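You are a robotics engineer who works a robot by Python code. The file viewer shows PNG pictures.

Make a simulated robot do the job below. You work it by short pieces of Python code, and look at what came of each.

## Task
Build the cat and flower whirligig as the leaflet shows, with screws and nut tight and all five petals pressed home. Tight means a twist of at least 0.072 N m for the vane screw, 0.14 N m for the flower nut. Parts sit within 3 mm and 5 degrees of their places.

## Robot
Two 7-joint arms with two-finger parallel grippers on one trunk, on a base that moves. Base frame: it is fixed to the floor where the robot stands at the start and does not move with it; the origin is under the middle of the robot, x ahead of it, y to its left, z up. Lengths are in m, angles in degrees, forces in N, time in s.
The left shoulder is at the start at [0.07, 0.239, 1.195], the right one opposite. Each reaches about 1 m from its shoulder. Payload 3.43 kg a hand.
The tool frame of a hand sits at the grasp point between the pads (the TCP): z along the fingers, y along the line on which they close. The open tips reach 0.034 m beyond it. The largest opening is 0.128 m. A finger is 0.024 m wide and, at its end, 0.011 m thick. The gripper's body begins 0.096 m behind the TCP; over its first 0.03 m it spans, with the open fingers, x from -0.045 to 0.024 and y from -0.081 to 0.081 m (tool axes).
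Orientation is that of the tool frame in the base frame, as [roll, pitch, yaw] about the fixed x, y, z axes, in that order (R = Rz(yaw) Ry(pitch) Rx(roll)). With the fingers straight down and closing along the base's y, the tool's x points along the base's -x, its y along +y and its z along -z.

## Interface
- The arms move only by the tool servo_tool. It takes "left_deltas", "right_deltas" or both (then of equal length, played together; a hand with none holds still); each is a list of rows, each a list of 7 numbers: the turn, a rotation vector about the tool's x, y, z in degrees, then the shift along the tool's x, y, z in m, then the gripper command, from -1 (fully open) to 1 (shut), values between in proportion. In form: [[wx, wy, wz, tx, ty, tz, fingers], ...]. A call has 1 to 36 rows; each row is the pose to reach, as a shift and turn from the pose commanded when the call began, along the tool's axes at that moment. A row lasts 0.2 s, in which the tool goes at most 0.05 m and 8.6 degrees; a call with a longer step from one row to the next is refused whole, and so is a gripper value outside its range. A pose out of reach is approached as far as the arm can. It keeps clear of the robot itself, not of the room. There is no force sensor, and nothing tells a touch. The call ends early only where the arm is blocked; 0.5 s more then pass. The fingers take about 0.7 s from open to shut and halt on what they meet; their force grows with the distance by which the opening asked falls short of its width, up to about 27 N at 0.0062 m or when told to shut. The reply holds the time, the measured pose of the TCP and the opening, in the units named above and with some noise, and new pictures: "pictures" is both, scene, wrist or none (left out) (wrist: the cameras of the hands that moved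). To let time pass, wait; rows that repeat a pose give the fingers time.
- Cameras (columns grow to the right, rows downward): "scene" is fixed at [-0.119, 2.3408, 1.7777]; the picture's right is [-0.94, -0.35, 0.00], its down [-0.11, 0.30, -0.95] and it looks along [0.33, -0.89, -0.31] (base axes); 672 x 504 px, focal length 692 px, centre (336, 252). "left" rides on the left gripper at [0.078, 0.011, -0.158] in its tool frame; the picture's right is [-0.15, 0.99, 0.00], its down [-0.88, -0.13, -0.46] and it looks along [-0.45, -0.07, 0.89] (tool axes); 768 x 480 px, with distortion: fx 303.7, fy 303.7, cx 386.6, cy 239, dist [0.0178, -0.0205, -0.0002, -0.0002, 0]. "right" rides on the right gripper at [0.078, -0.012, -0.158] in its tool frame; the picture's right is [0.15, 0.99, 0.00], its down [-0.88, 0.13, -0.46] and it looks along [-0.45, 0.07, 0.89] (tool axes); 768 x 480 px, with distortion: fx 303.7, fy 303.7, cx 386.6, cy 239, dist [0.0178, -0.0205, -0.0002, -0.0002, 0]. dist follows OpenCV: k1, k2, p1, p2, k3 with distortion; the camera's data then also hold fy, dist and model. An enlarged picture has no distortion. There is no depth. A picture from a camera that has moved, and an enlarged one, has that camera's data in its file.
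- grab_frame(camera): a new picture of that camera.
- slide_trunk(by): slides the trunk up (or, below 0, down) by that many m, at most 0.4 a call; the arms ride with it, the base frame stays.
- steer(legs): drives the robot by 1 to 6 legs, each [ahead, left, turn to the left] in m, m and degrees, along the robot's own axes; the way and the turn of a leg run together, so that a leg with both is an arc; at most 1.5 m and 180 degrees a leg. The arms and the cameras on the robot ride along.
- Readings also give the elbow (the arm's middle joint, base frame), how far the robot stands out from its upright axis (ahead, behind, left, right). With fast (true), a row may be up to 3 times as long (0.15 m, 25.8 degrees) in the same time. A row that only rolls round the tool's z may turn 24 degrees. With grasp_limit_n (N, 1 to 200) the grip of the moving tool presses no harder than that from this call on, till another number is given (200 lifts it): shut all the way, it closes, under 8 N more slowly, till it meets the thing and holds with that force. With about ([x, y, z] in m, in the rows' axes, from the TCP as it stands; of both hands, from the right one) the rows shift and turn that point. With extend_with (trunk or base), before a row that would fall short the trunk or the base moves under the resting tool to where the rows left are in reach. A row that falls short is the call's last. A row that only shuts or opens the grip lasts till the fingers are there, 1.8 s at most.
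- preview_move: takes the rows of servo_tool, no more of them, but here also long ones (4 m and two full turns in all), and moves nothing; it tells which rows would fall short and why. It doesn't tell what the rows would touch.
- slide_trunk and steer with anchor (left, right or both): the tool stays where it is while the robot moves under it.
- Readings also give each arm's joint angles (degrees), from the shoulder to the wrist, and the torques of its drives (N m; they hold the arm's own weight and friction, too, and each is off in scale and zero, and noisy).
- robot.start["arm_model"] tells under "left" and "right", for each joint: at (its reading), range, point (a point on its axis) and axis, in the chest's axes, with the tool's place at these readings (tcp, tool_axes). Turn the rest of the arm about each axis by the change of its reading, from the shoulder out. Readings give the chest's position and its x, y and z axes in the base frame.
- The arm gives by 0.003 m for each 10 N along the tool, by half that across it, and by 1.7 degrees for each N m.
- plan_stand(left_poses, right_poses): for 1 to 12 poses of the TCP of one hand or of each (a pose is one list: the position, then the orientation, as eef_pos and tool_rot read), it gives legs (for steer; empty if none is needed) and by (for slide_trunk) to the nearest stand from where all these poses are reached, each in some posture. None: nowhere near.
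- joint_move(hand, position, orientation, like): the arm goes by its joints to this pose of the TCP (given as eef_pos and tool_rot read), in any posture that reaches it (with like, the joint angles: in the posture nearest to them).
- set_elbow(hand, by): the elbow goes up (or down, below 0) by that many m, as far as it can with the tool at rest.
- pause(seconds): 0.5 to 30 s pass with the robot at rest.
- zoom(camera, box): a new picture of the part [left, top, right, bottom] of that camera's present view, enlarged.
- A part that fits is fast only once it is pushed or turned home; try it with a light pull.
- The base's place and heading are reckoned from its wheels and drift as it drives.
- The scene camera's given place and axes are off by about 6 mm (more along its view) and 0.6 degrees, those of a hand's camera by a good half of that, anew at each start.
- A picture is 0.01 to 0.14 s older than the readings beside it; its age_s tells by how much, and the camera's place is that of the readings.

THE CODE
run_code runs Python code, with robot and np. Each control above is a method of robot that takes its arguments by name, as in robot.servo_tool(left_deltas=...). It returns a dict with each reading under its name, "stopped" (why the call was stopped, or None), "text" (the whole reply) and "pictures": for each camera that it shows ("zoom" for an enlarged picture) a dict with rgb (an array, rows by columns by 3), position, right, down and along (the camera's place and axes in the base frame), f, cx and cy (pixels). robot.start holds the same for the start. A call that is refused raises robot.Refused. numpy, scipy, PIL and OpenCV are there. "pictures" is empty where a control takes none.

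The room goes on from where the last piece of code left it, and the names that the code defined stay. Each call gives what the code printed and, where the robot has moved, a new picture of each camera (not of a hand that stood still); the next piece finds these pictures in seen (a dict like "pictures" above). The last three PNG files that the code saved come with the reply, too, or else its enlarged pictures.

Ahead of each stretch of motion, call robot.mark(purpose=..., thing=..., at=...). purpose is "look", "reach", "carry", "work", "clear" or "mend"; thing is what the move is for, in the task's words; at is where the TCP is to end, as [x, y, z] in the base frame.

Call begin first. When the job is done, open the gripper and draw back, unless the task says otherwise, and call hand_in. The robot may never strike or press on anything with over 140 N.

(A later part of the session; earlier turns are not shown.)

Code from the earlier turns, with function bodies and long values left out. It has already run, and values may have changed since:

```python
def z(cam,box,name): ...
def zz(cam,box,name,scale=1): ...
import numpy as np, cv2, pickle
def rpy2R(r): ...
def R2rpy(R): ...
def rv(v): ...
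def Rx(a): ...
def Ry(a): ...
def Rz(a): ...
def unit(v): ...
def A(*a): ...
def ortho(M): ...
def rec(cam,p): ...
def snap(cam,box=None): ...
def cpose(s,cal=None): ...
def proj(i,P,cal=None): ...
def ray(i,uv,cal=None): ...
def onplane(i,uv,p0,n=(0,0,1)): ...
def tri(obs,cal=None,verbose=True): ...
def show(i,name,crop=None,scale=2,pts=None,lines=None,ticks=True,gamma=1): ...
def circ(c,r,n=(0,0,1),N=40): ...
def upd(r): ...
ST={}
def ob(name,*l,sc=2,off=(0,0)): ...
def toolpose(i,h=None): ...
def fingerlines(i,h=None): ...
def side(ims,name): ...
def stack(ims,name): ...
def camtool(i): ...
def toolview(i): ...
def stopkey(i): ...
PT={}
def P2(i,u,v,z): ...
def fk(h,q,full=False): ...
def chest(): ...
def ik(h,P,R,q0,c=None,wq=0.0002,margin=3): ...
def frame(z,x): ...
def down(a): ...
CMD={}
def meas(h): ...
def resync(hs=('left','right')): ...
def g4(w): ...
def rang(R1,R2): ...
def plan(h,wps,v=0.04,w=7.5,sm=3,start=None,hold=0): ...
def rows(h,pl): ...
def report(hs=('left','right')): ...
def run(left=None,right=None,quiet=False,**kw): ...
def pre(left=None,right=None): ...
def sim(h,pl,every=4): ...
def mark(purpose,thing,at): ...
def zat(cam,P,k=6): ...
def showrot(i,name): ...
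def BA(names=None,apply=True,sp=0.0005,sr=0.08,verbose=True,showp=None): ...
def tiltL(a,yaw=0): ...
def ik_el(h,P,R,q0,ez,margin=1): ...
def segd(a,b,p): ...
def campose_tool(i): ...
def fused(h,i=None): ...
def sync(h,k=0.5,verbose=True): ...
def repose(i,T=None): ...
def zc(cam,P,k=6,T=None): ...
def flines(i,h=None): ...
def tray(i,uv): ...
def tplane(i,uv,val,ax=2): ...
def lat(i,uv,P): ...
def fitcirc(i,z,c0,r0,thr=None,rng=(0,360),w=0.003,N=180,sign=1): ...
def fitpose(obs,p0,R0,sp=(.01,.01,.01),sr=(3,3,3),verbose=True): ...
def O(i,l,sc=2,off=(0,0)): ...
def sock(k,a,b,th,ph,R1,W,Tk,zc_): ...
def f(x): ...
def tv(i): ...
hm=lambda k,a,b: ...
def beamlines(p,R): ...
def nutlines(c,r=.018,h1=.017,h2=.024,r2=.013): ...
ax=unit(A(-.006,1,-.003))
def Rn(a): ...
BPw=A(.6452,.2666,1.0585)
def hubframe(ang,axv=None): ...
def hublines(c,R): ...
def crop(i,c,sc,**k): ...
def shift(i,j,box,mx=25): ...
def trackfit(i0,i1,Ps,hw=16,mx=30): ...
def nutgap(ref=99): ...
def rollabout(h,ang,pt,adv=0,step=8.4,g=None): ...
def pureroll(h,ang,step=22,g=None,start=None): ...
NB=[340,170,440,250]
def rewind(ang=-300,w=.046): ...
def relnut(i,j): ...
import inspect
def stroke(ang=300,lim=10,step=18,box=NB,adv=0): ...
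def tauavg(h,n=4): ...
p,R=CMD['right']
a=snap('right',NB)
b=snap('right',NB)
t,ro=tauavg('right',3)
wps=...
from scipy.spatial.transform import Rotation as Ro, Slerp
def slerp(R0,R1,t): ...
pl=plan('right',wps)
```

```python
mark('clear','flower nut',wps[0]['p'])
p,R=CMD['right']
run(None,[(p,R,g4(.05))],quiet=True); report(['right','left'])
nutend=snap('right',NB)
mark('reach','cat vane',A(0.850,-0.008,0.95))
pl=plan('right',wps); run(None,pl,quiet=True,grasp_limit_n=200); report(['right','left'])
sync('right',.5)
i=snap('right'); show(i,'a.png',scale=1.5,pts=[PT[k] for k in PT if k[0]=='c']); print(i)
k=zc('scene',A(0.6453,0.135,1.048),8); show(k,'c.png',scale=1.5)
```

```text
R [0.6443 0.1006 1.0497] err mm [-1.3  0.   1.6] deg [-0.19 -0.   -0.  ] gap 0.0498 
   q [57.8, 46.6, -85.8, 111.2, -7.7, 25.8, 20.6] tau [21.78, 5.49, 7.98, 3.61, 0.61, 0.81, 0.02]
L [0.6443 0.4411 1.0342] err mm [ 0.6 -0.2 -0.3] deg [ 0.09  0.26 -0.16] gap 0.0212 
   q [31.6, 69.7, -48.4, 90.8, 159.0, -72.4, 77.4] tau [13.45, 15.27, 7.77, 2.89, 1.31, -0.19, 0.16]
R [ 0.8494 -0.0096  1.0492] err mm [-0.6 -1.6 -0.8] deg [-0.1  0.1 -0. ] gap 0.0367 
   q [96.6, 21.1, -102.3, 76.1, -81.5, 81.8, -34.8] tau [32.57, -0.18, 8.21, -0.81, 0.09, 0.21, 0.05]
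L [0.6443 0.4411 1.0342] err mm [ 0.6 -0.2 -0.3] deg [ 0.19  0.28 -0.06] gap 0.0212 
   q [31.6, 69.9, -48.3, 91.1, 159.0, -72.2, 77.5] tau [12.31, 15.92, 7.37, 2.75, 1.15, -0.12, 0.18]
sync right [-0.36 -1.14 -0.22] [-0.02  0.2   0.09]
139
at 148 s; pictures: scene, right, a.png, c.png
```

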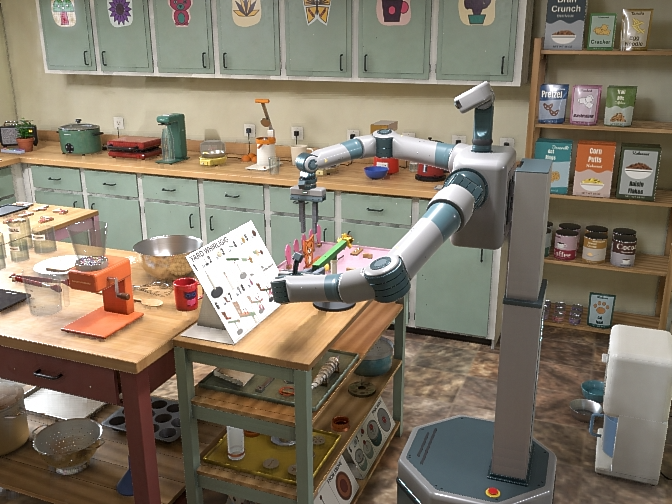

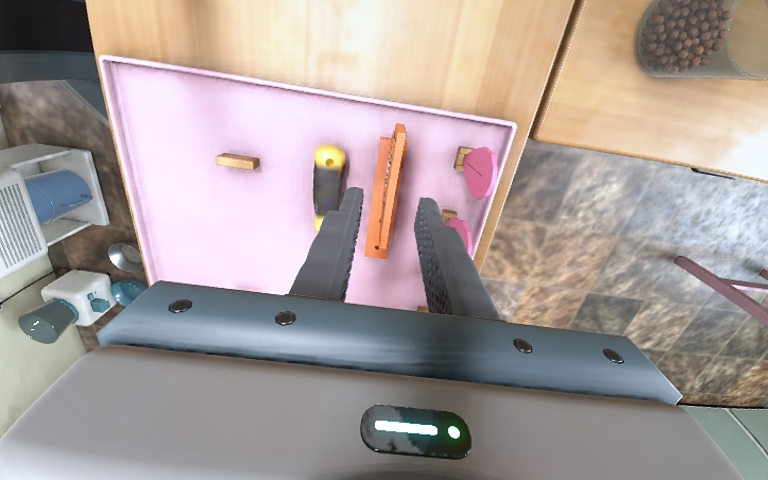

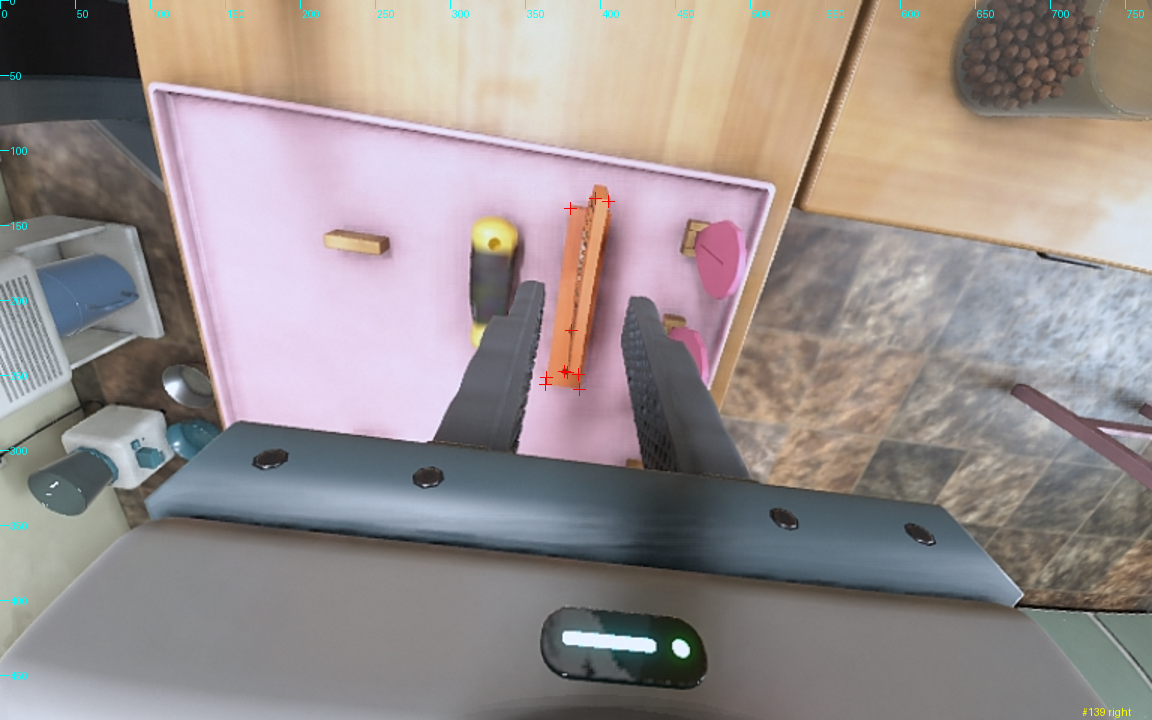

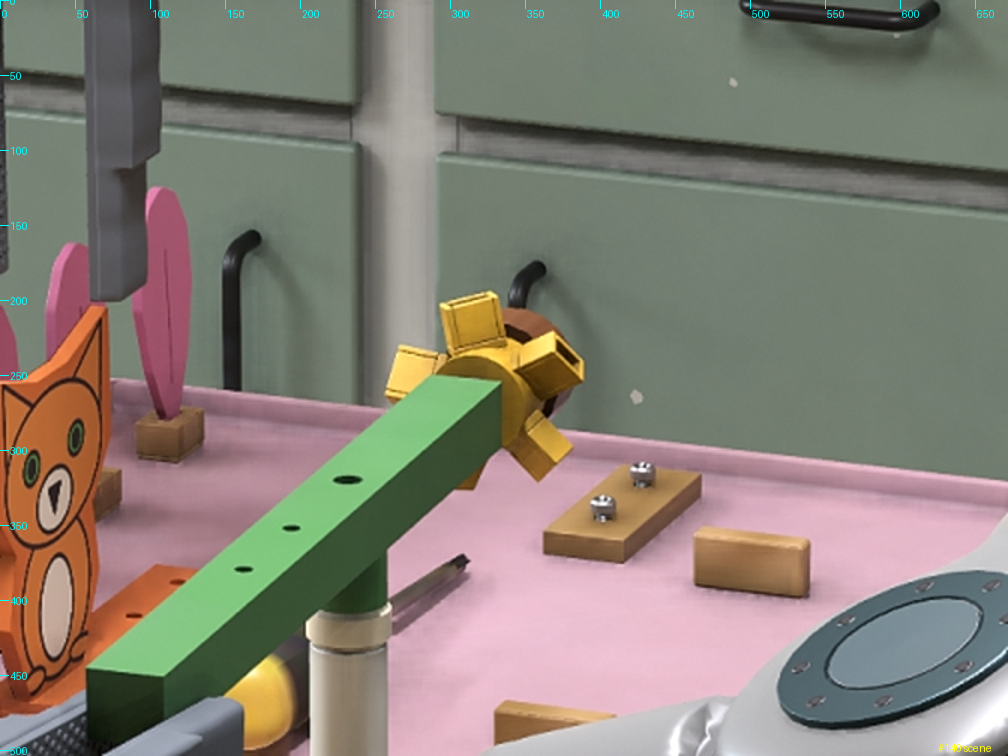

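```python
i1=zc('right',A(0.850,0.02,0.96),5); i2=zc('right',A(0.849,-0.06,0.96),5)
P=[PT[k] for k in PT if k[0]=='c']
show(i1,'a.png',pts=P); show(i2,'b.png',pts=P); print(i1,i2)
k=zc('scene',A(0.85,-0.02,0.94),8); show(k,'c.png',pts=P); print(k)
```

```text
141 142
143
at 148 s; pictures: a.png, b.png, c.png
```

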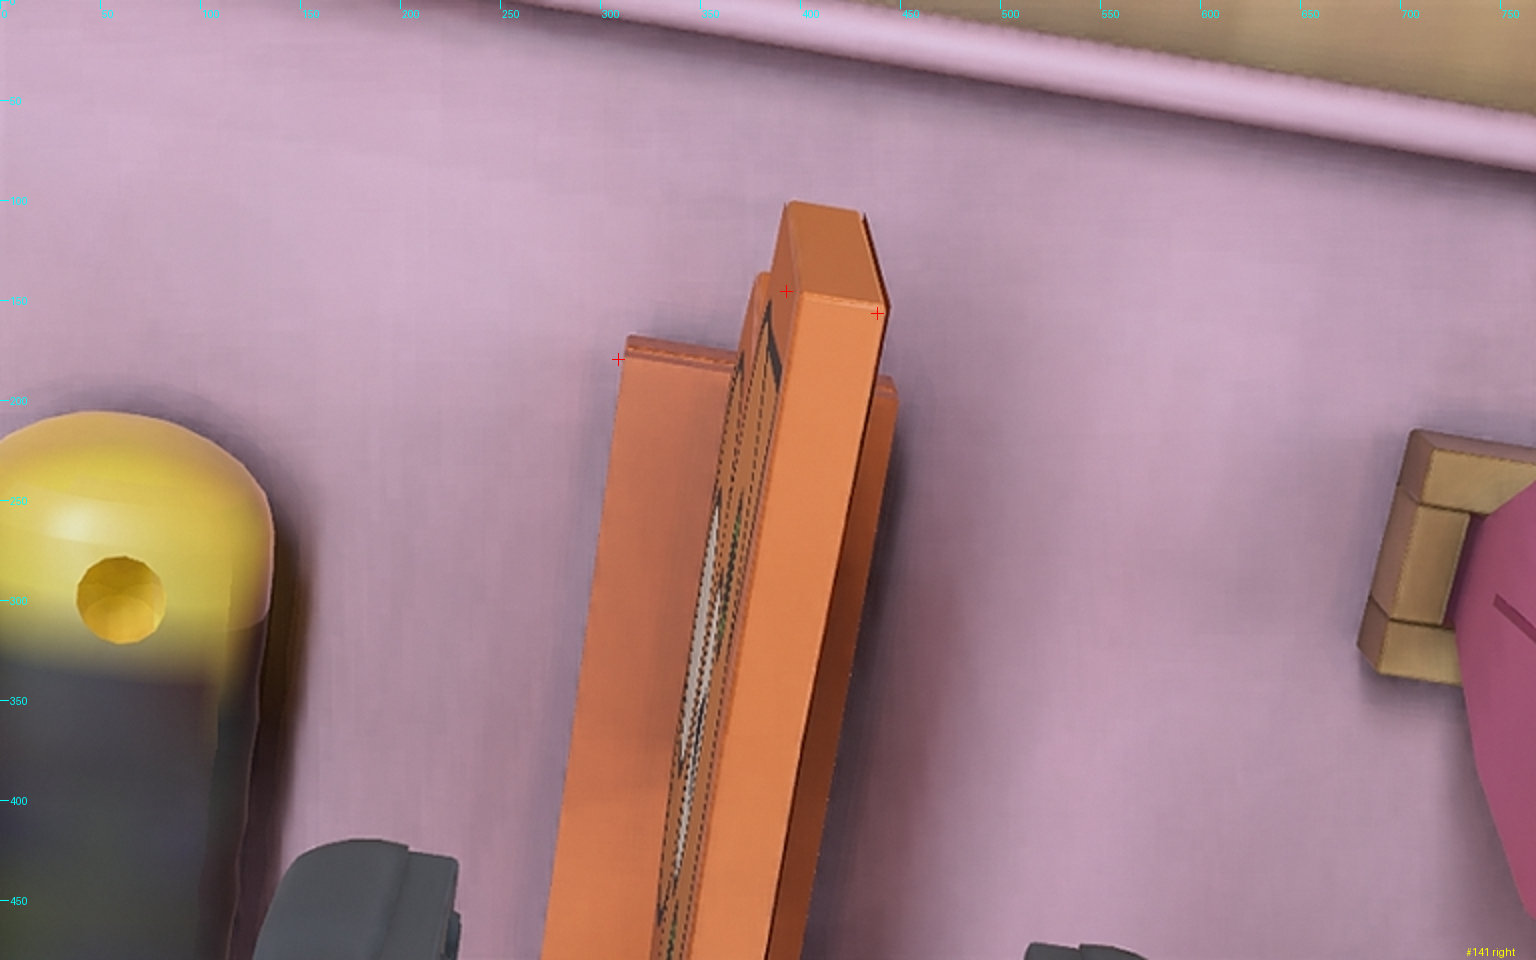

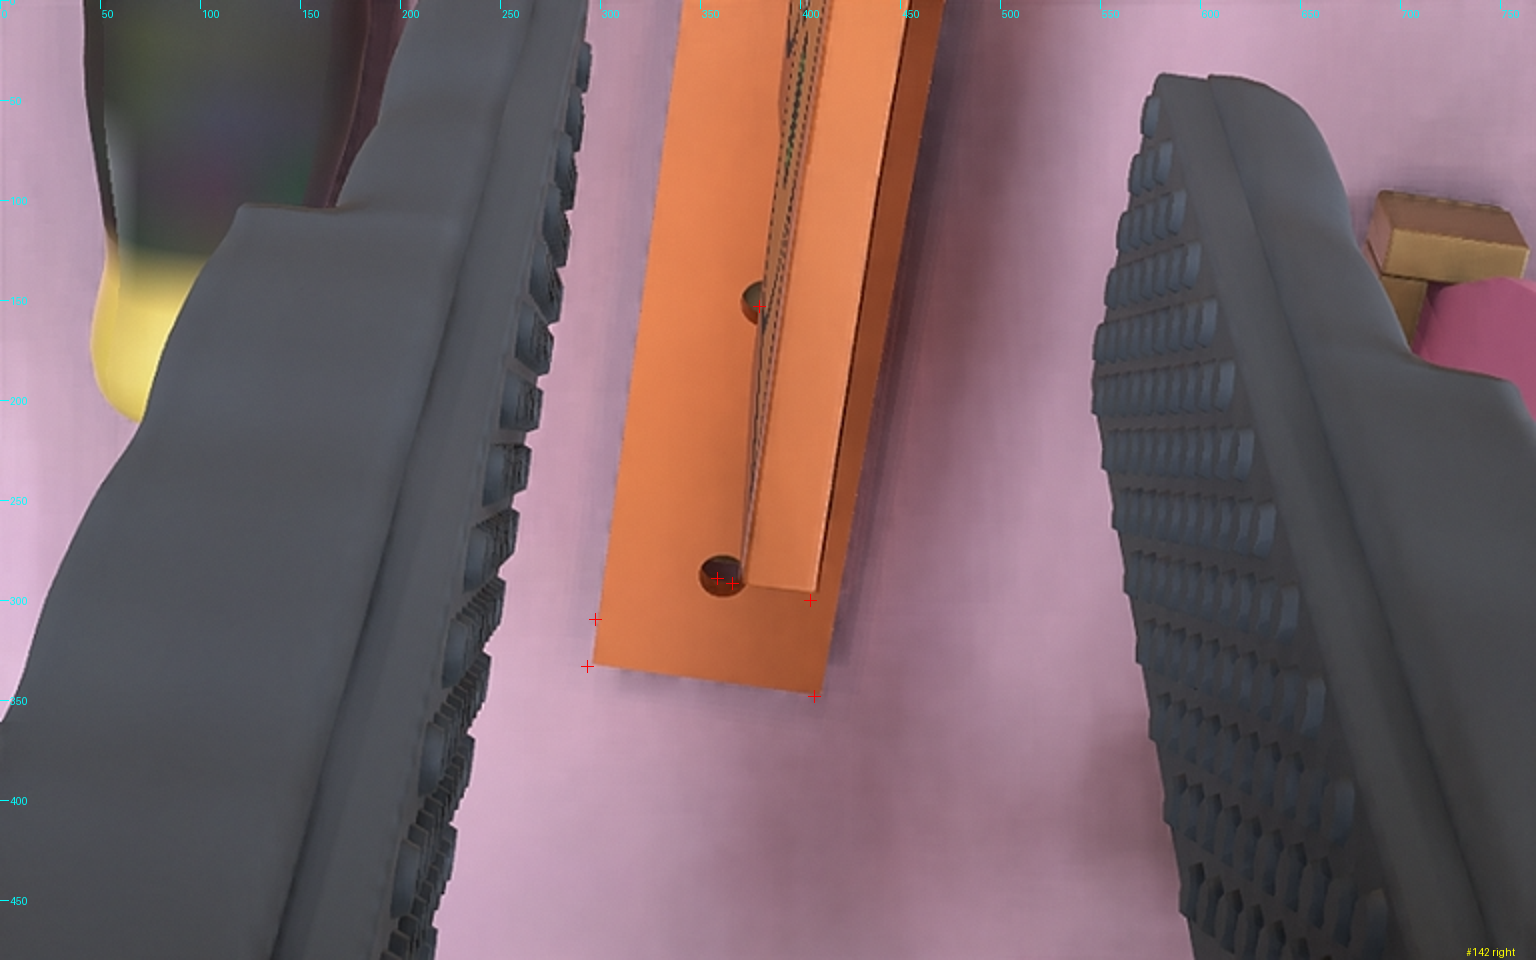

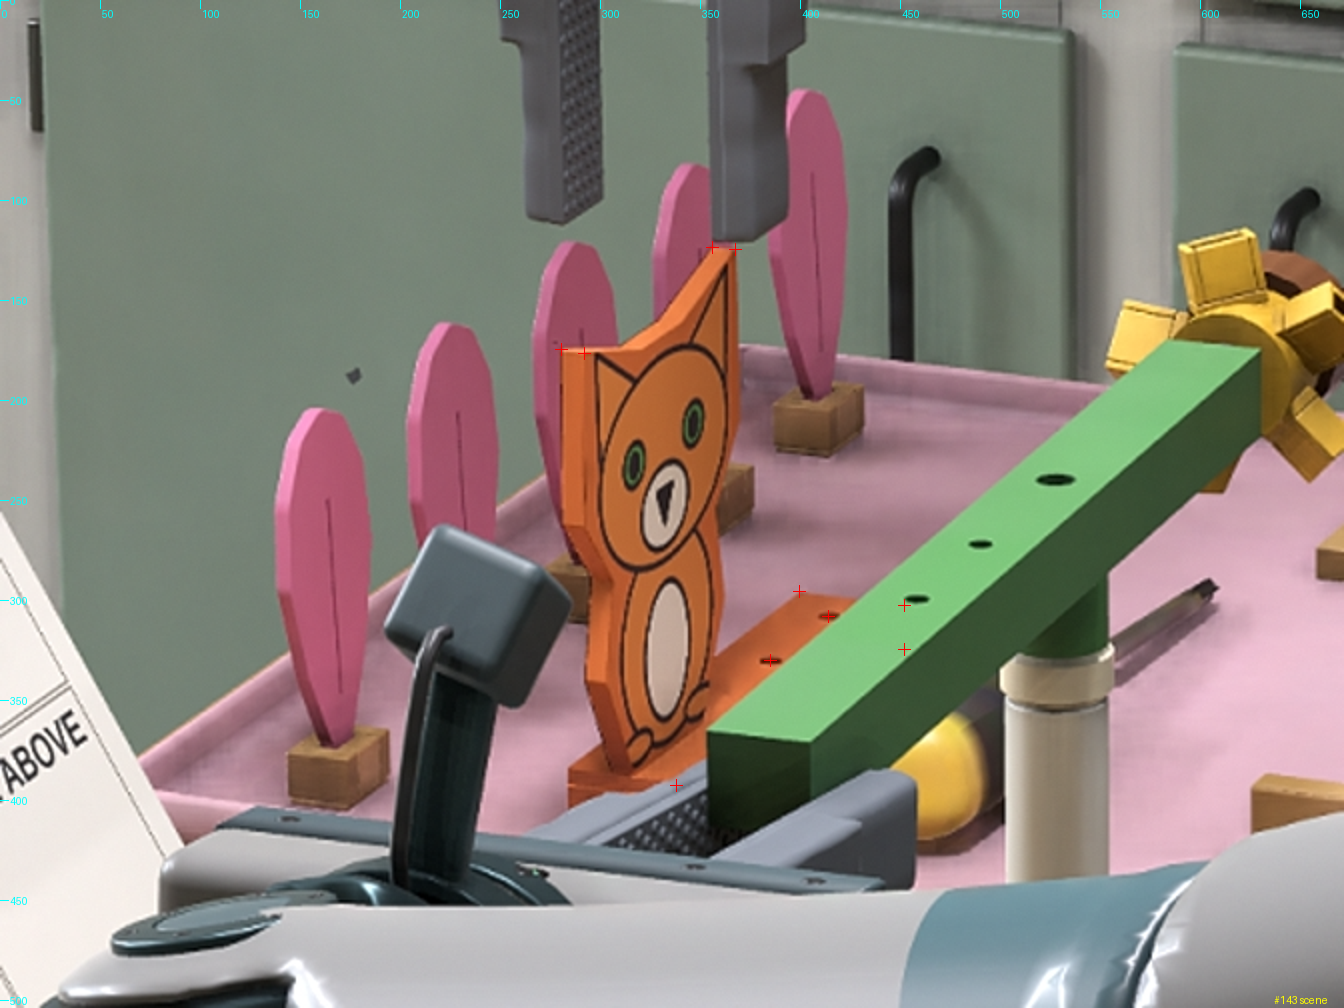

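```python
CM=dict(h1=(0,0,0),h2=(0,.037,0),Fn=(-.0144,-.015,0),Ff=(.0144,-.015,0),Tn=(-.0144,.128,0),Tf=(.0144,.128,0),E1n=(-.003,.0628,.1143),E1f=(.003,.0628,.1143),E2n=(-.003,.152,.1143),E2f=(.003,.152,.1143))
obs=O(141,[(801,293,CM['E2n']),(886,306,CM['E2f']),(625,356,CM['Tn']),(898,399,CM['Tf'])])+O(142,[(744,585,CM['E1n']),(817,593,CM['E1f']),(723,576,CM['h1']),(593,663,CM['Fn']),(821,693,CM['Ff'])])
cp,cR=fitpose(obs,PT['ch1'],Rz(-1.5),sp=(.003,.003,.001),sr=(.3,.3,1))
print(cp+cR@A(0,.105,.07), np.degrees(np.arctan2(cR[1,1],cR[0,1])), CMD['right'])
```

```text
p [ 0.8482 -0.1125  0.884 ] rot [ 0.06 -0.09 -0.01] sd [0.12 0.15 0.29] [0.06 0.07 0.06] res [-0.8  0.3  1.1  0.9 -0.6 -0.9  0.3 -0.5 -0.4 -1.2  0.2 -0.2  0.3  0.   0.   0.7  0.   1. ]
[ 0.8509 -0.0076  0.9542] 88.48556852986539 (array([ 0.8498, -0.0086,  1.0499]), array([[ 0.0254,  0.9997, -0.0017],
       [ 0.9997, -0.0254, -0.0001],
       [-0.0002, -0.0017, -1.    ]]))
at 148 s; pictures: none, as the robot has not moved
```

```python
pg=A(0.8509,-0.008,0.955); Rg=down(88.5)
mark('reach','cat vane',pg)
pl=plan('right',[dict(p=A(0.8509,-0.008,1.0),R=Rg,g=g4(.03)),dict(p=pg,R=Rg,g=g4(.022),v=.02)],v=.03)
run(None,pl,quiet=True); report(['right'])
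i1=zc('right',A(0.850,0.02,0.96),4); i2=zc('right',A(0.849,-0.06,0.96),4)
P=[cp+cR@A(*v) for v in CM.values()]
show(i1,'a.png',pts=P); show(i2,'b.png',pts=P); print(i1,i2)
```

```text
R [ 0.8514 -0.0075  0.9548] err mm [ 0.5  0.5 -0.2] deg [-0.1 -0.2  0.2] gap 0.0221 
   q [89.1, 20.0, -104.6, 73.9, -86.9, 75.2, -34.9] tau [31.93, -0.87, 7.07, -1.17, 0.25, 0.49, -0.01]
144 145
at 151 s; pictures: scene, right, a.png, b.png
```

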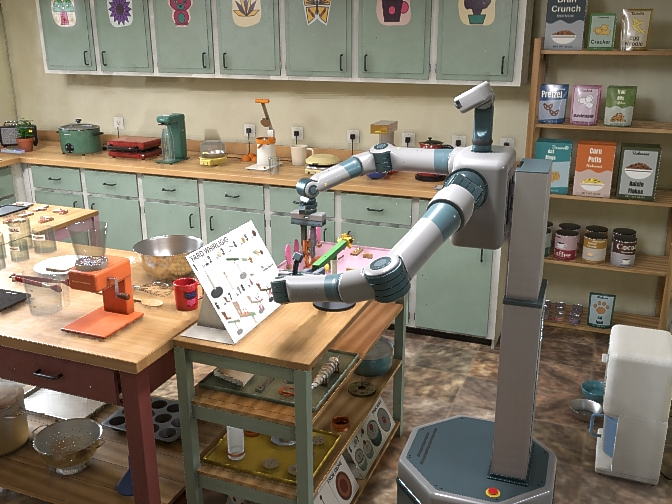

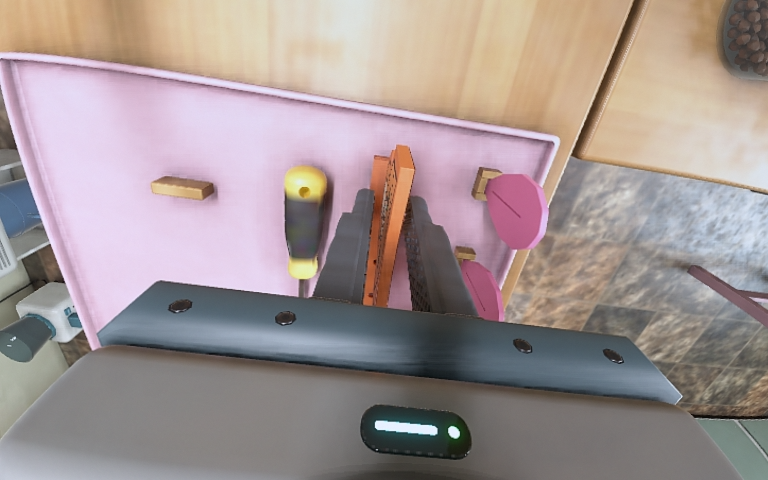

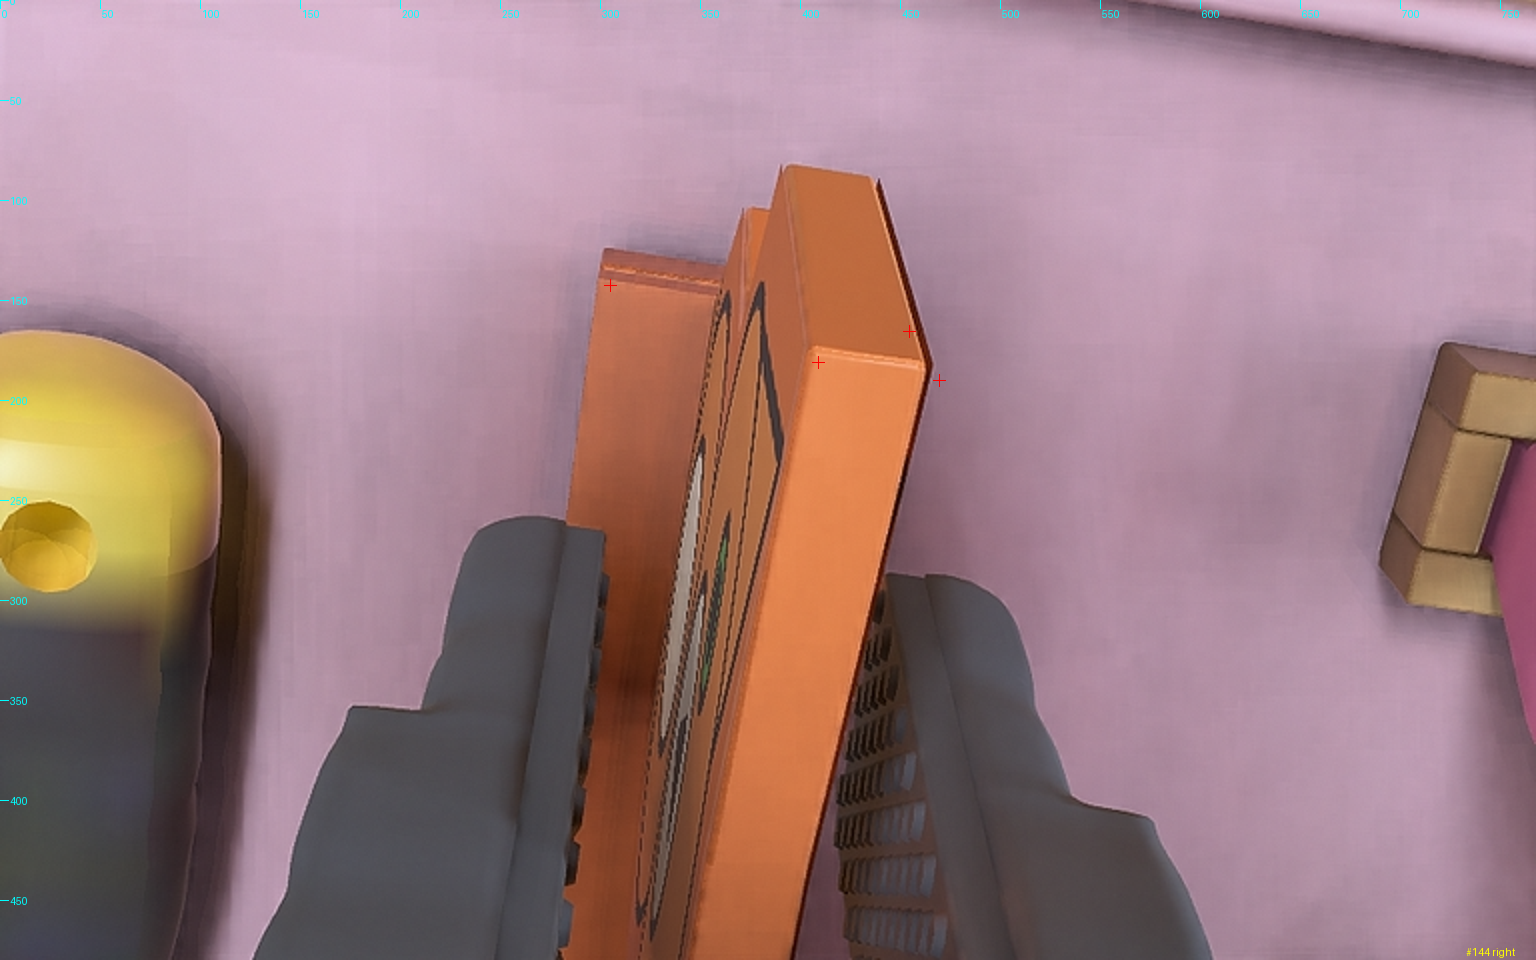

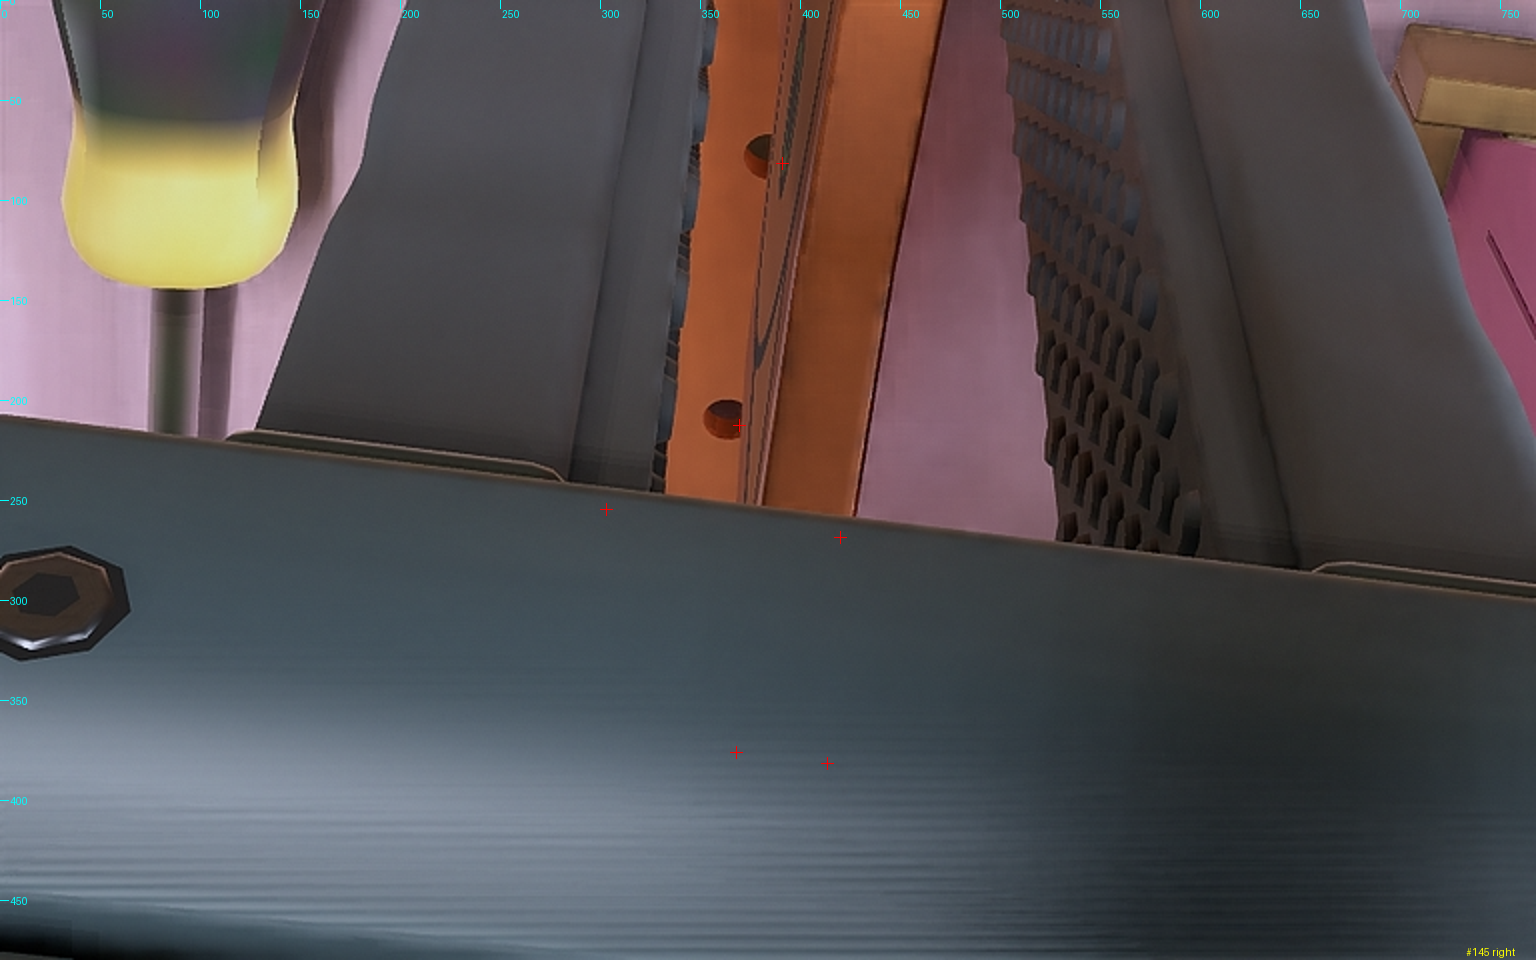

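```python
p,R=CMD['right']; p=p+A(-0.0007,0,0)
run(None,[(p,R,g4(.012)),(p,R,1.0),(p,R,1.0),(p,R,1.0)],quiet=True); report(['right'])
i1=zc('right',A(0.850,0.02,0.96),4)
mark('carry','cat vane',A(0.645,0.4165,1.134))
pl=plan('right',[dict(p=p+A(0,0,0.012),R=R,v=.005),dict(p=p+A(0,0,0.035),R=R,v=.015)])
run(None,pl,quiet=True); report(['right'])
i2=snap('right',None); i3=zc('right',A(0.850,0.02,0.995),4); k=zc('scene',A(0.85,-0.04,0.96),8)
side([crop(i1,(200,0,560,480),1.5),crop(i3,(200,0,560,480),1.5)],'a.png'); show(k,'c.png'); print(i1,i3,k)
```

```text
R [ 0.8513 -0.007   0.9557] err mm [1.1 1.  0.7] deg [-0.1  0.   0.1] gap 0.0055 
   q [89.1, 19.8, -104.6, 73.9, -86.9, 75.4, -34.7] tau [31.37, -0.13, 8.08, -0.51, 0.09, 0.29, 0.02]
R [ 0.8505 -0.0078  0.9902] err mm [0.3 0.2 0.2] deg [-0.1  0.   0.1] gap 0.0055 
   q [91.7, 20.4, -103.4, 75.0, -85.3, 78.0, -34.6] tau [32.78, -0.66, 8.24, -1.07, 0.35, 0.47, -0.02]
146 148 149
at 154 s; pictures: scene, right, a.png, c.png
```

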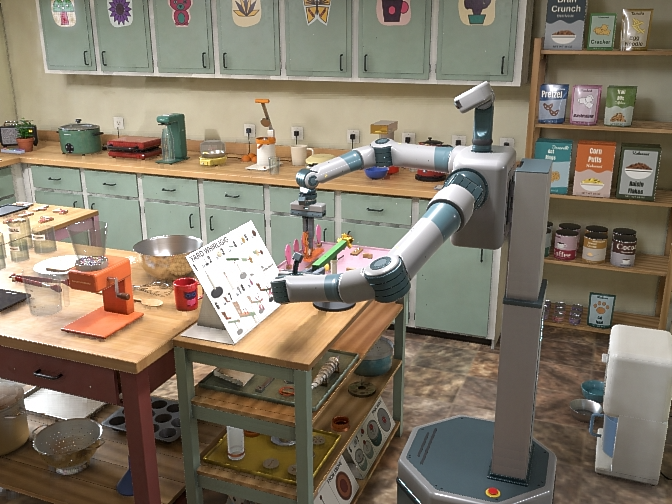

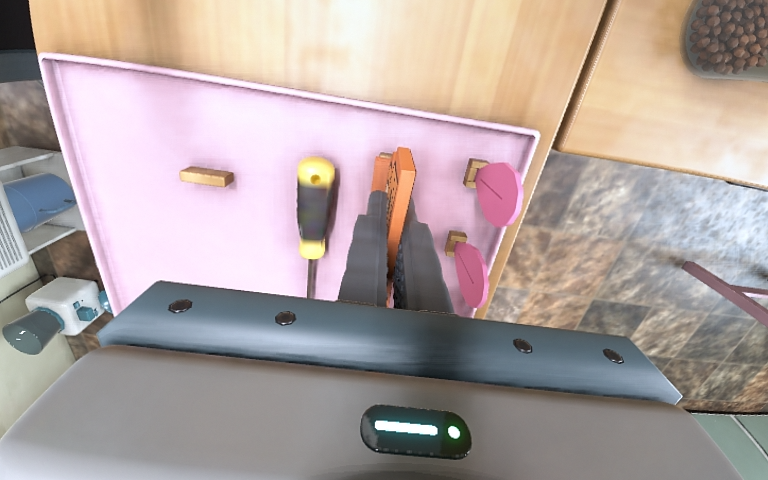

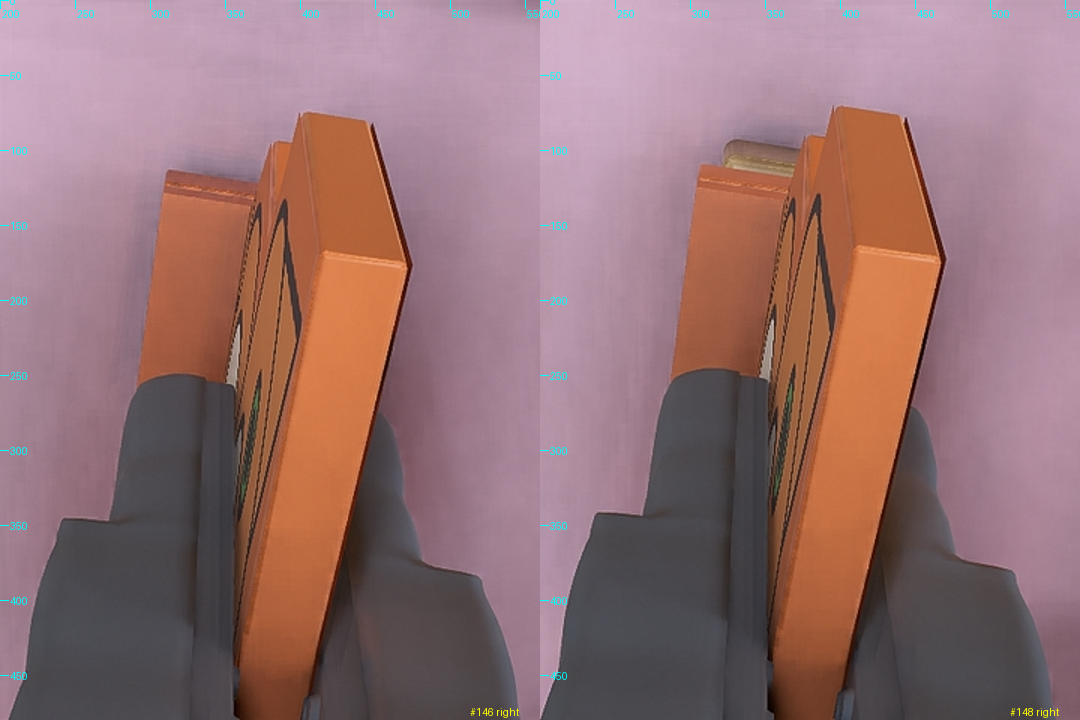

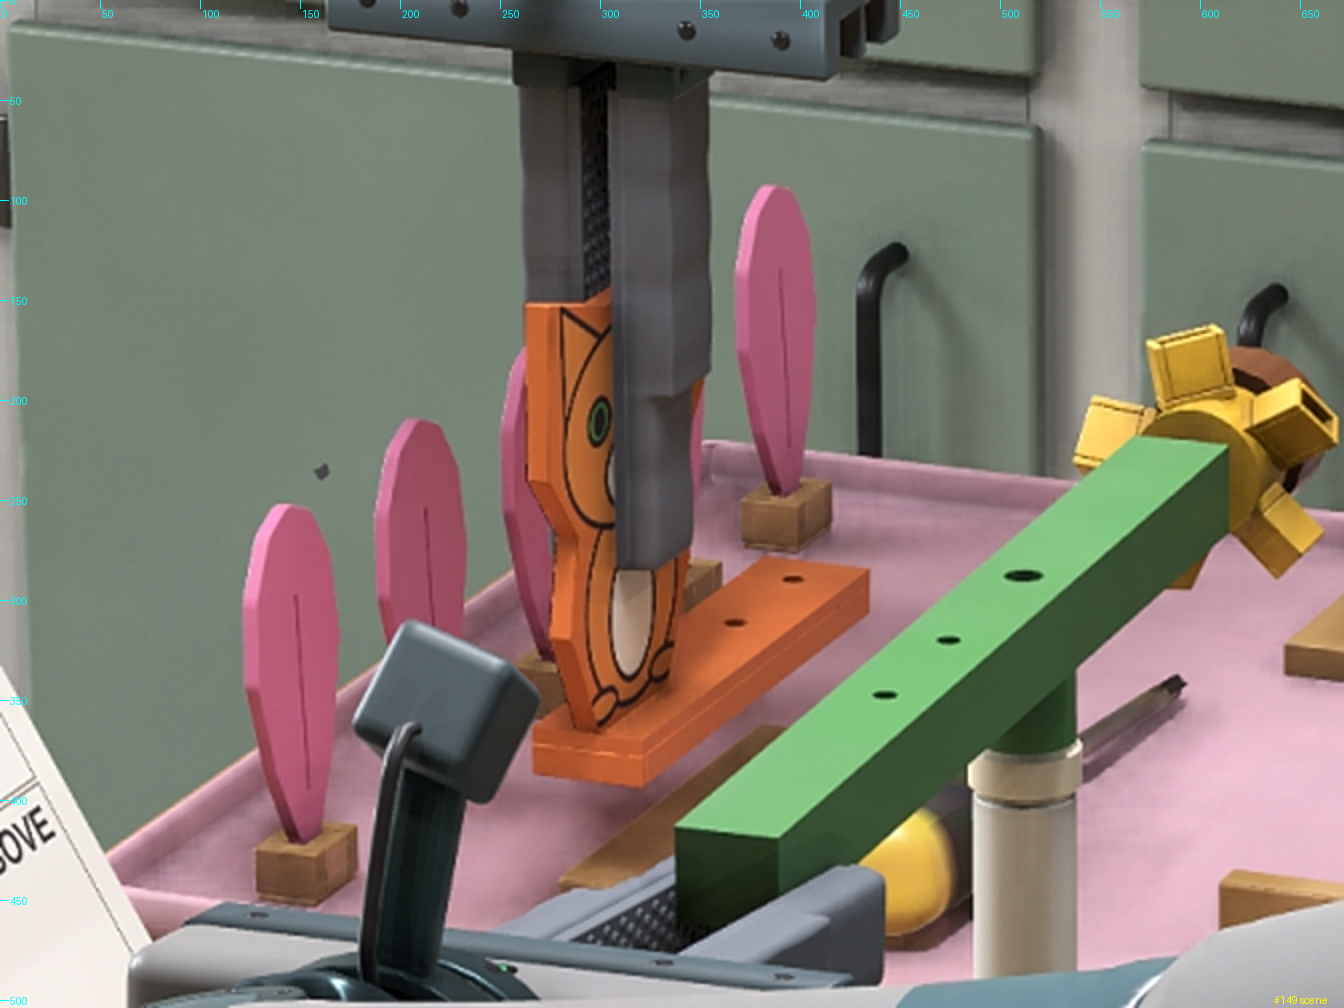

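```python
show(148,'a.png',crop=(260,60,520,220),scale=5)
p,R=CMD['right']
cp0=cp+A(-.0002,.0008,0.035); 
obs=O(148,[(2*412.5,2*163,CM['E2n']),(2*467,2*171,CM['E2f']),(2*305.5,2*124,CM['Tn'])])
cp1,cR1=fitpose(obs,cp0,cR,sp=(.001,.001,.0005),sr=(.2,.2,.2))
catT=(R.T@(cp1-p),R.T@cR1); print(catT)
```

```text
p [ 0.8477 -0.1128  0.9187] rot [-0.04  0.01  0.03] sd [0.43 0.23 0.49] [0.08 0.1  0.18] res [-2.9 -0.6  2.9  0.5  0.1  0. ]
(array([-0.1048,  0.0002,  0.0713]), array([[ 0.0003,  1.    , -0.0004],
       [ 1.    , -0.0003, -0.0014],
       [-0.0014, -0.0004, -1.    ]]))
at 154 s; pictures: a.png
```

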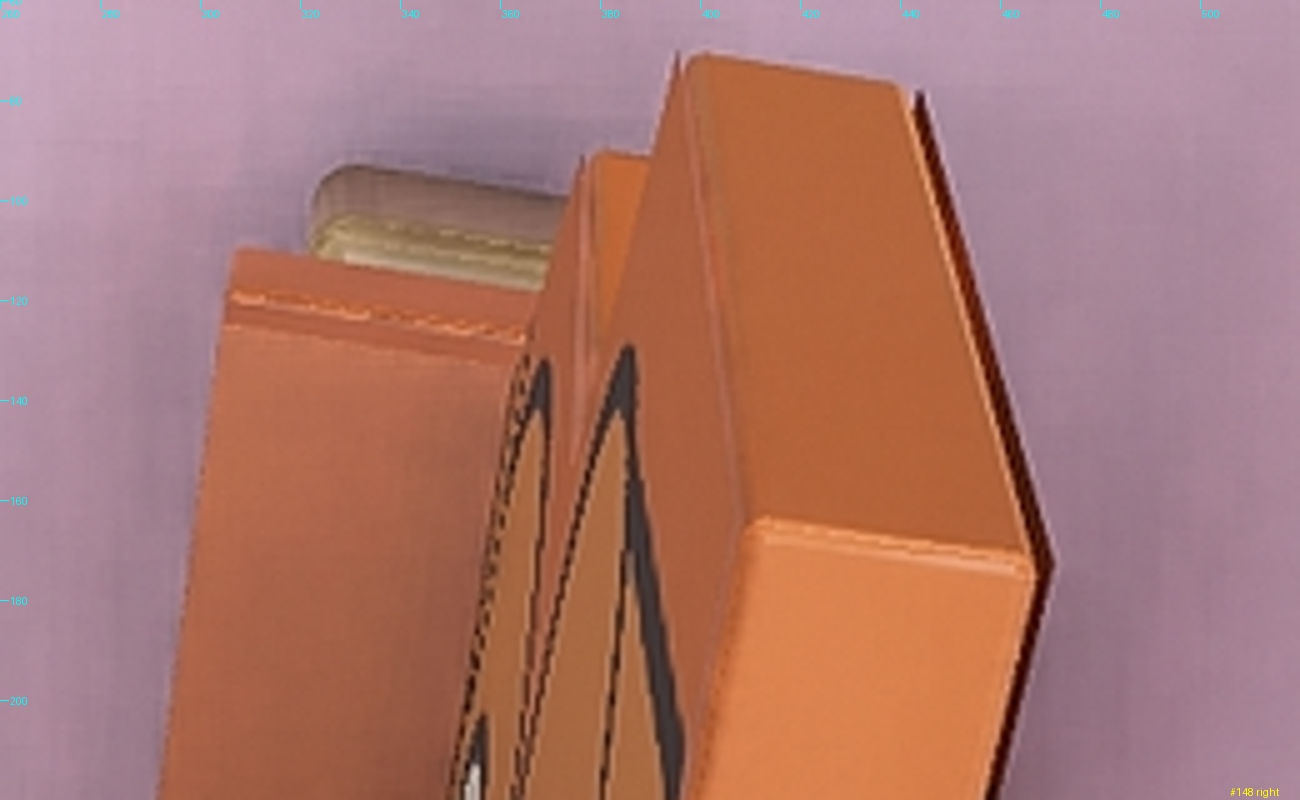

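```python
xb=unit(np.cross(ax,A(0,0,1))); zb=np.cross(xb,ax); Rb=np.c_[xb,ax,zb]
catgoal=BPw+Rb@A(0,.045,.0038)
def tcpfor(cpos,cRot,T): 
    R=cRot@T[1].T; return cpos-R@T[0],R
pT,RT=tcpfor(catgoal,Rb,catT); print(pT,RT)
ph=pT+A(0,.002,.020)
wps=[dict(p=A(0.825,0.03,1.07),R=CMD['right'][1]),dict(p=A(0.75,0.23,1.17),R=RT),dict(p=ph+A(0.02,-0.02,0.02),R=RT),dict(p=ph,R=RT,v=.012)]
pl=plan('right',wps); print(len(pl)); sim('right',pl); pre(None,pl)
```

```text
[0.6442 0.4167 1.1331] [[-0.0057  1.     -0.0014]
 [ 1.      0.0057 -0.0034]
 [-0.0034 -0.0014 -1.    ]]
19
0 [ 0.848 -0.005  0.996] [  92.   20. -103.   74.  -85.   78.  -35.] 0.000 0.0 [ 0.63 -0.25  1.3 ]
4 [0.81  0.069 1.089] [  99.   15. -100.   79.  -80.   84.  -26.] 0.000 0.0 [ 0.63 -0.22  1.35]
8 [0.759 0.205 1.156] [104.   0. -96.  74. -75.  88. -17.] 0.000 0.0 [ 0.63 -0.11  1.39]
12 [0.694 0.341 1.172] [106. -16. -94.  63. -72.  90. -11.] 0.000 0.0 [0.6  0.02 1.4 ]
16 [0.649 0.414 1.158] [103. -22. -90.  63. -77.  88.  -5.] 0.010 3.4 [0.59 0.06 1.38]
18 [0.644 0.419 1.153] [103. -22. -90.  64. -78.  87.  -4.] 0.012 3.9 [0.59 0.06 1.38]
19 rows: right hand would fall short: row 15, 16, 17, 18, 19 (row 15: joint 2 at its end (1 is at the shoulder); short by 0.006 m and 0.0 degrees; no clear posture reaches the last pose from here; it does with the base 0.071 m ahead and 0.071 to the left; it does with the tool turned by [11.0, 11.0, 0.0] degrees about the base axes; with extend_with the robot looks for a place from which the rows are in reach)
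at 154 s; pictures: scene
```

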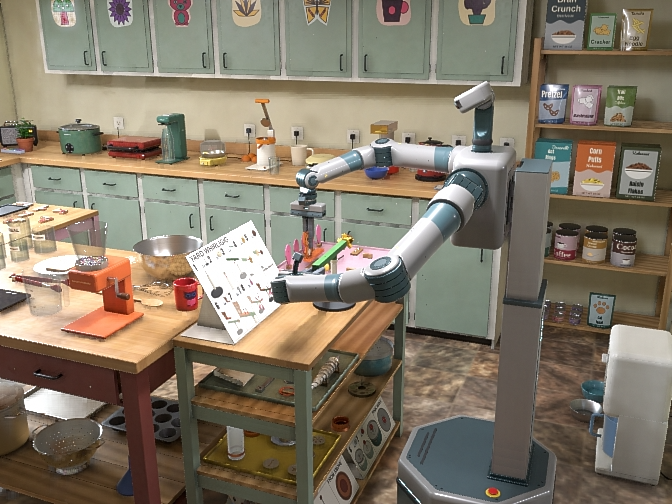

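```python
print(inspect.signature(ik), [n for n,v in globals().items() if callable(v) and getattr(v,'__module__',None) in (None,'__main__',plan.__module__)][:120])
am=robot.start['arm_model']
for h in am:
    print(h)
    for k,v in am[h].items(): print('  ',k,v)
```

```text
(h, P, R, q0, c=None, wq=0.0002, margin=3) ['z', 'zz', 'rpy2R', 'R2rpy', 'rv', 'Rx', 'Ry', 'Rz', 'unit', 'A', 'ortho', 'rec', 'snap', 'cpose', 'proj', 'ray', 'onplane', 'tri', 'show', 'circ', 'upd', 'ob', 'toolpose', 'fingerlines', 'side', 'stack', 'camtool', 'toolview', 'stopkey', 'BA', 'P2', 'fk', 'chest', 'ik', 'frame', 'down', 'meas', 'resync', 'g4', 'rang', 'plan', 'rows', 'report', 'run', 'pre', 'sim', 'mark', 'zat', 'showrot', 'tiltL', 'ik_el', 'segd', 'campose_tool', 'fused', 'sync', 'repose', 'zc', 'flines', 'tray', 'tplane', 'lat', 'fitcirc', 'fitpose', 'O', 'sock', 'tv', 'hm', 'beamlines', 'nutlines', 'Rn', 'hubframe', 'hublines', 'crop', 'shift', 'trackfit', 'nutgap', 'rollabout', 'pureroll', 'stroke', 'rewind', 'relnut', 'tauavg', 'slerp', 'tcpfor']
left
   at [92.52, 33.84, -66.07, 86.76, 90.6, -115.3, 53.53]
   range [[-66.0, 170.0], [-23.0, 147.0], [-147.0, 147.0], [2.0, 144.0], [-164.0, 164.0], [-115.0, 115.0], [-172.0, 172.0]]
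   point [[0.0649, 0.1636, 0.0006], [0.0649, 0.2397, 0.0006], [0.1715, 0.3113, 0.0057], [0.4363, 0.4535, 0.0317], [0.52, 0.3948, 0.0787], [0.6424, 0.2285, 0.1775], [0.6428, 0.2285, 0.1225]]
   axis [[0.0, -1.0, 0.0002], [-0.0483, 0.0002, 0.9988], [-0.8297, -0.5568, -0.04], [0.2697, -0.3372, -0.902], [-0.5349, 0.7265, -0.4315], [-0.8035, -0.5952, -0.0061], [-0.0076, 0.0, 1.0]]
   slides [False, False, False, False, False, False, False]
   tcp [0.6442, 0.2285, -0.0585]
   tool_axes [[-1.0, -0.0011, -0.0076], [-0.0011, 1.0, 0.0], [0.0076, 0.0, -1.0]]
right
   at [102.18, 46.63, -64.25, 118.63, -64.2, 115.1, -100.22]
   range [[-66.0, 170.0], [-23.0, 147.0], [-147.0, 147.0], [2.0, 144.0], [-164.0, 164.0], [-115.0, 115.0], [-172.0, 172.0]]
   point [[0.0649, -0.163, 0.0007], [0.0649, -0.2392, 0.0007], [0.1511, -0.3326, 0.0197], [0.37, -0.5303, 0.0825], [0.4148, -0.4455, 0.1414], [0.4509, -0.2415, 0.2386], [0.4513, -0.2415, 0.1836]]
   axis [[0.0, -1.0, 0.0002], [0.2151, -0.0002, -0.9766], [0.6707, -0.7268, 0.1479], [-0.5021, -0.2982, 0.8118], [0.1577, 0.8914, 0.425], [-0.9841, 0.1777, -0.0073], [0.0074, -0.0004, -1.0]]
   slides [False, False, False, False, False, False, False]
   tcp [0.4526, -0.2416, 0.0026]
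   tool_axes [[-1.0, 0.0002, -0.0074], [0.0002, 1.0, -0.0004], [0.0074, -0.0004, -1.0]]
at 154 s; pictures: none, as the robot has not moved
```

```python
c0=chest(); print(c0)
qR=np.array(ST['right_joint angles']); qL=np.array(ST['left_joint angles'])
print(ik('right',pT,RT,np.array([103,-20,-90,63,-77,88,-5.])))
def cmod(dx,dy,th,dz=0):
    p,R=c0; b=A(0.1454,0.1034,0)
    return (b+A(dx,dy,dz)+Rz(th)@(p-b),Rz(th)@R)
qc=np.array([103,-20,-90,63,-77,88,-5.]); qp=np.array([89,40,-104,60,-87,75,-35.])
def test(c,lab,swing=0):
    Rs=Rz(swing); sw=lambda p:BPw+Rs@(p-BPw)
    out=[]
    for nm,h,P,R,q in [('hover','right',sw(ph),Rs@RT,qc),('seat','right',sw(pT),Rs@RT,qc),('left','left',sw(CMD['left'][0]),Rs@CMD['left'][1],qL),('p5','right',A(.925,-.296,.965),down(88.5),qp),('p5up','right',A(.925,-.296,1.02),down(88.5),qp)]:
        r=ik(h,P,R,q,c=c,margin=1); out.append(f"{nm} {np.round(r[0]).astype(int)} {r[1]*1e3:.1f}")
    print(lab); [print('   ',o) for o in out]
test(c0,'now'); test(cmod(0,.04,0),'left 4cm'); test(cmod(0,0,5),'turn 5'); test(cmod(0.03,.03,0),'diag');test(c0,'swing 25',25); test(cmod(0,0,0,.08),'trunk+8')
```

```text
(array([0.1477, 0.1026, 1.2909]), array([[ 1.    , -0.0016,  0.004 ],
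       [ 0.0016,  1.    ,  0.0014],
       [-0.004 , -0.0014,  1.    ]]))
(array([100.1722, -20.    , -89.9971,  68.2513, -80.2889,  84.6791,  -1.9224]), np.float64(0.017091552633583914), np.float64(5.760866115629666), array([0.5978, 0.0415, 1.3606]))
Traceback (most recent call last):
  File "code92", line 14, in <module>
    test(c0,'now'); test(cmod(0,.04,0),'left 4cm'); test(cmod(0,0,5),'turn 5'); test(cmod(0.03,.03,0),'diag');test(c0,'swing 25',25); test(cmod(0,0,0,.08),'trunk+8')
    ~~~~^^^^^^^^^^
  File "code92", line 12, in test
    r=ik(h,P,R,q,c=c,margin=1); out.append(f"{nm} {np.round(r[0]).astype(int)} {r[1]*1e3:.1f}")
  File "code14", line 14, in ik
    cp,cR=chest() if c is None else (np.array(c,float),np.eye(3))
                                     ~~~~~~~~^^^^^^^^^
ValueError: setting an array element with a sequence. The requested array has an inhomogeneous shape after 2 dimensions. The detected shape was (2, 3) + inhomogeneous part.
at 154 s; pictures: none, as the robot has not moved
```

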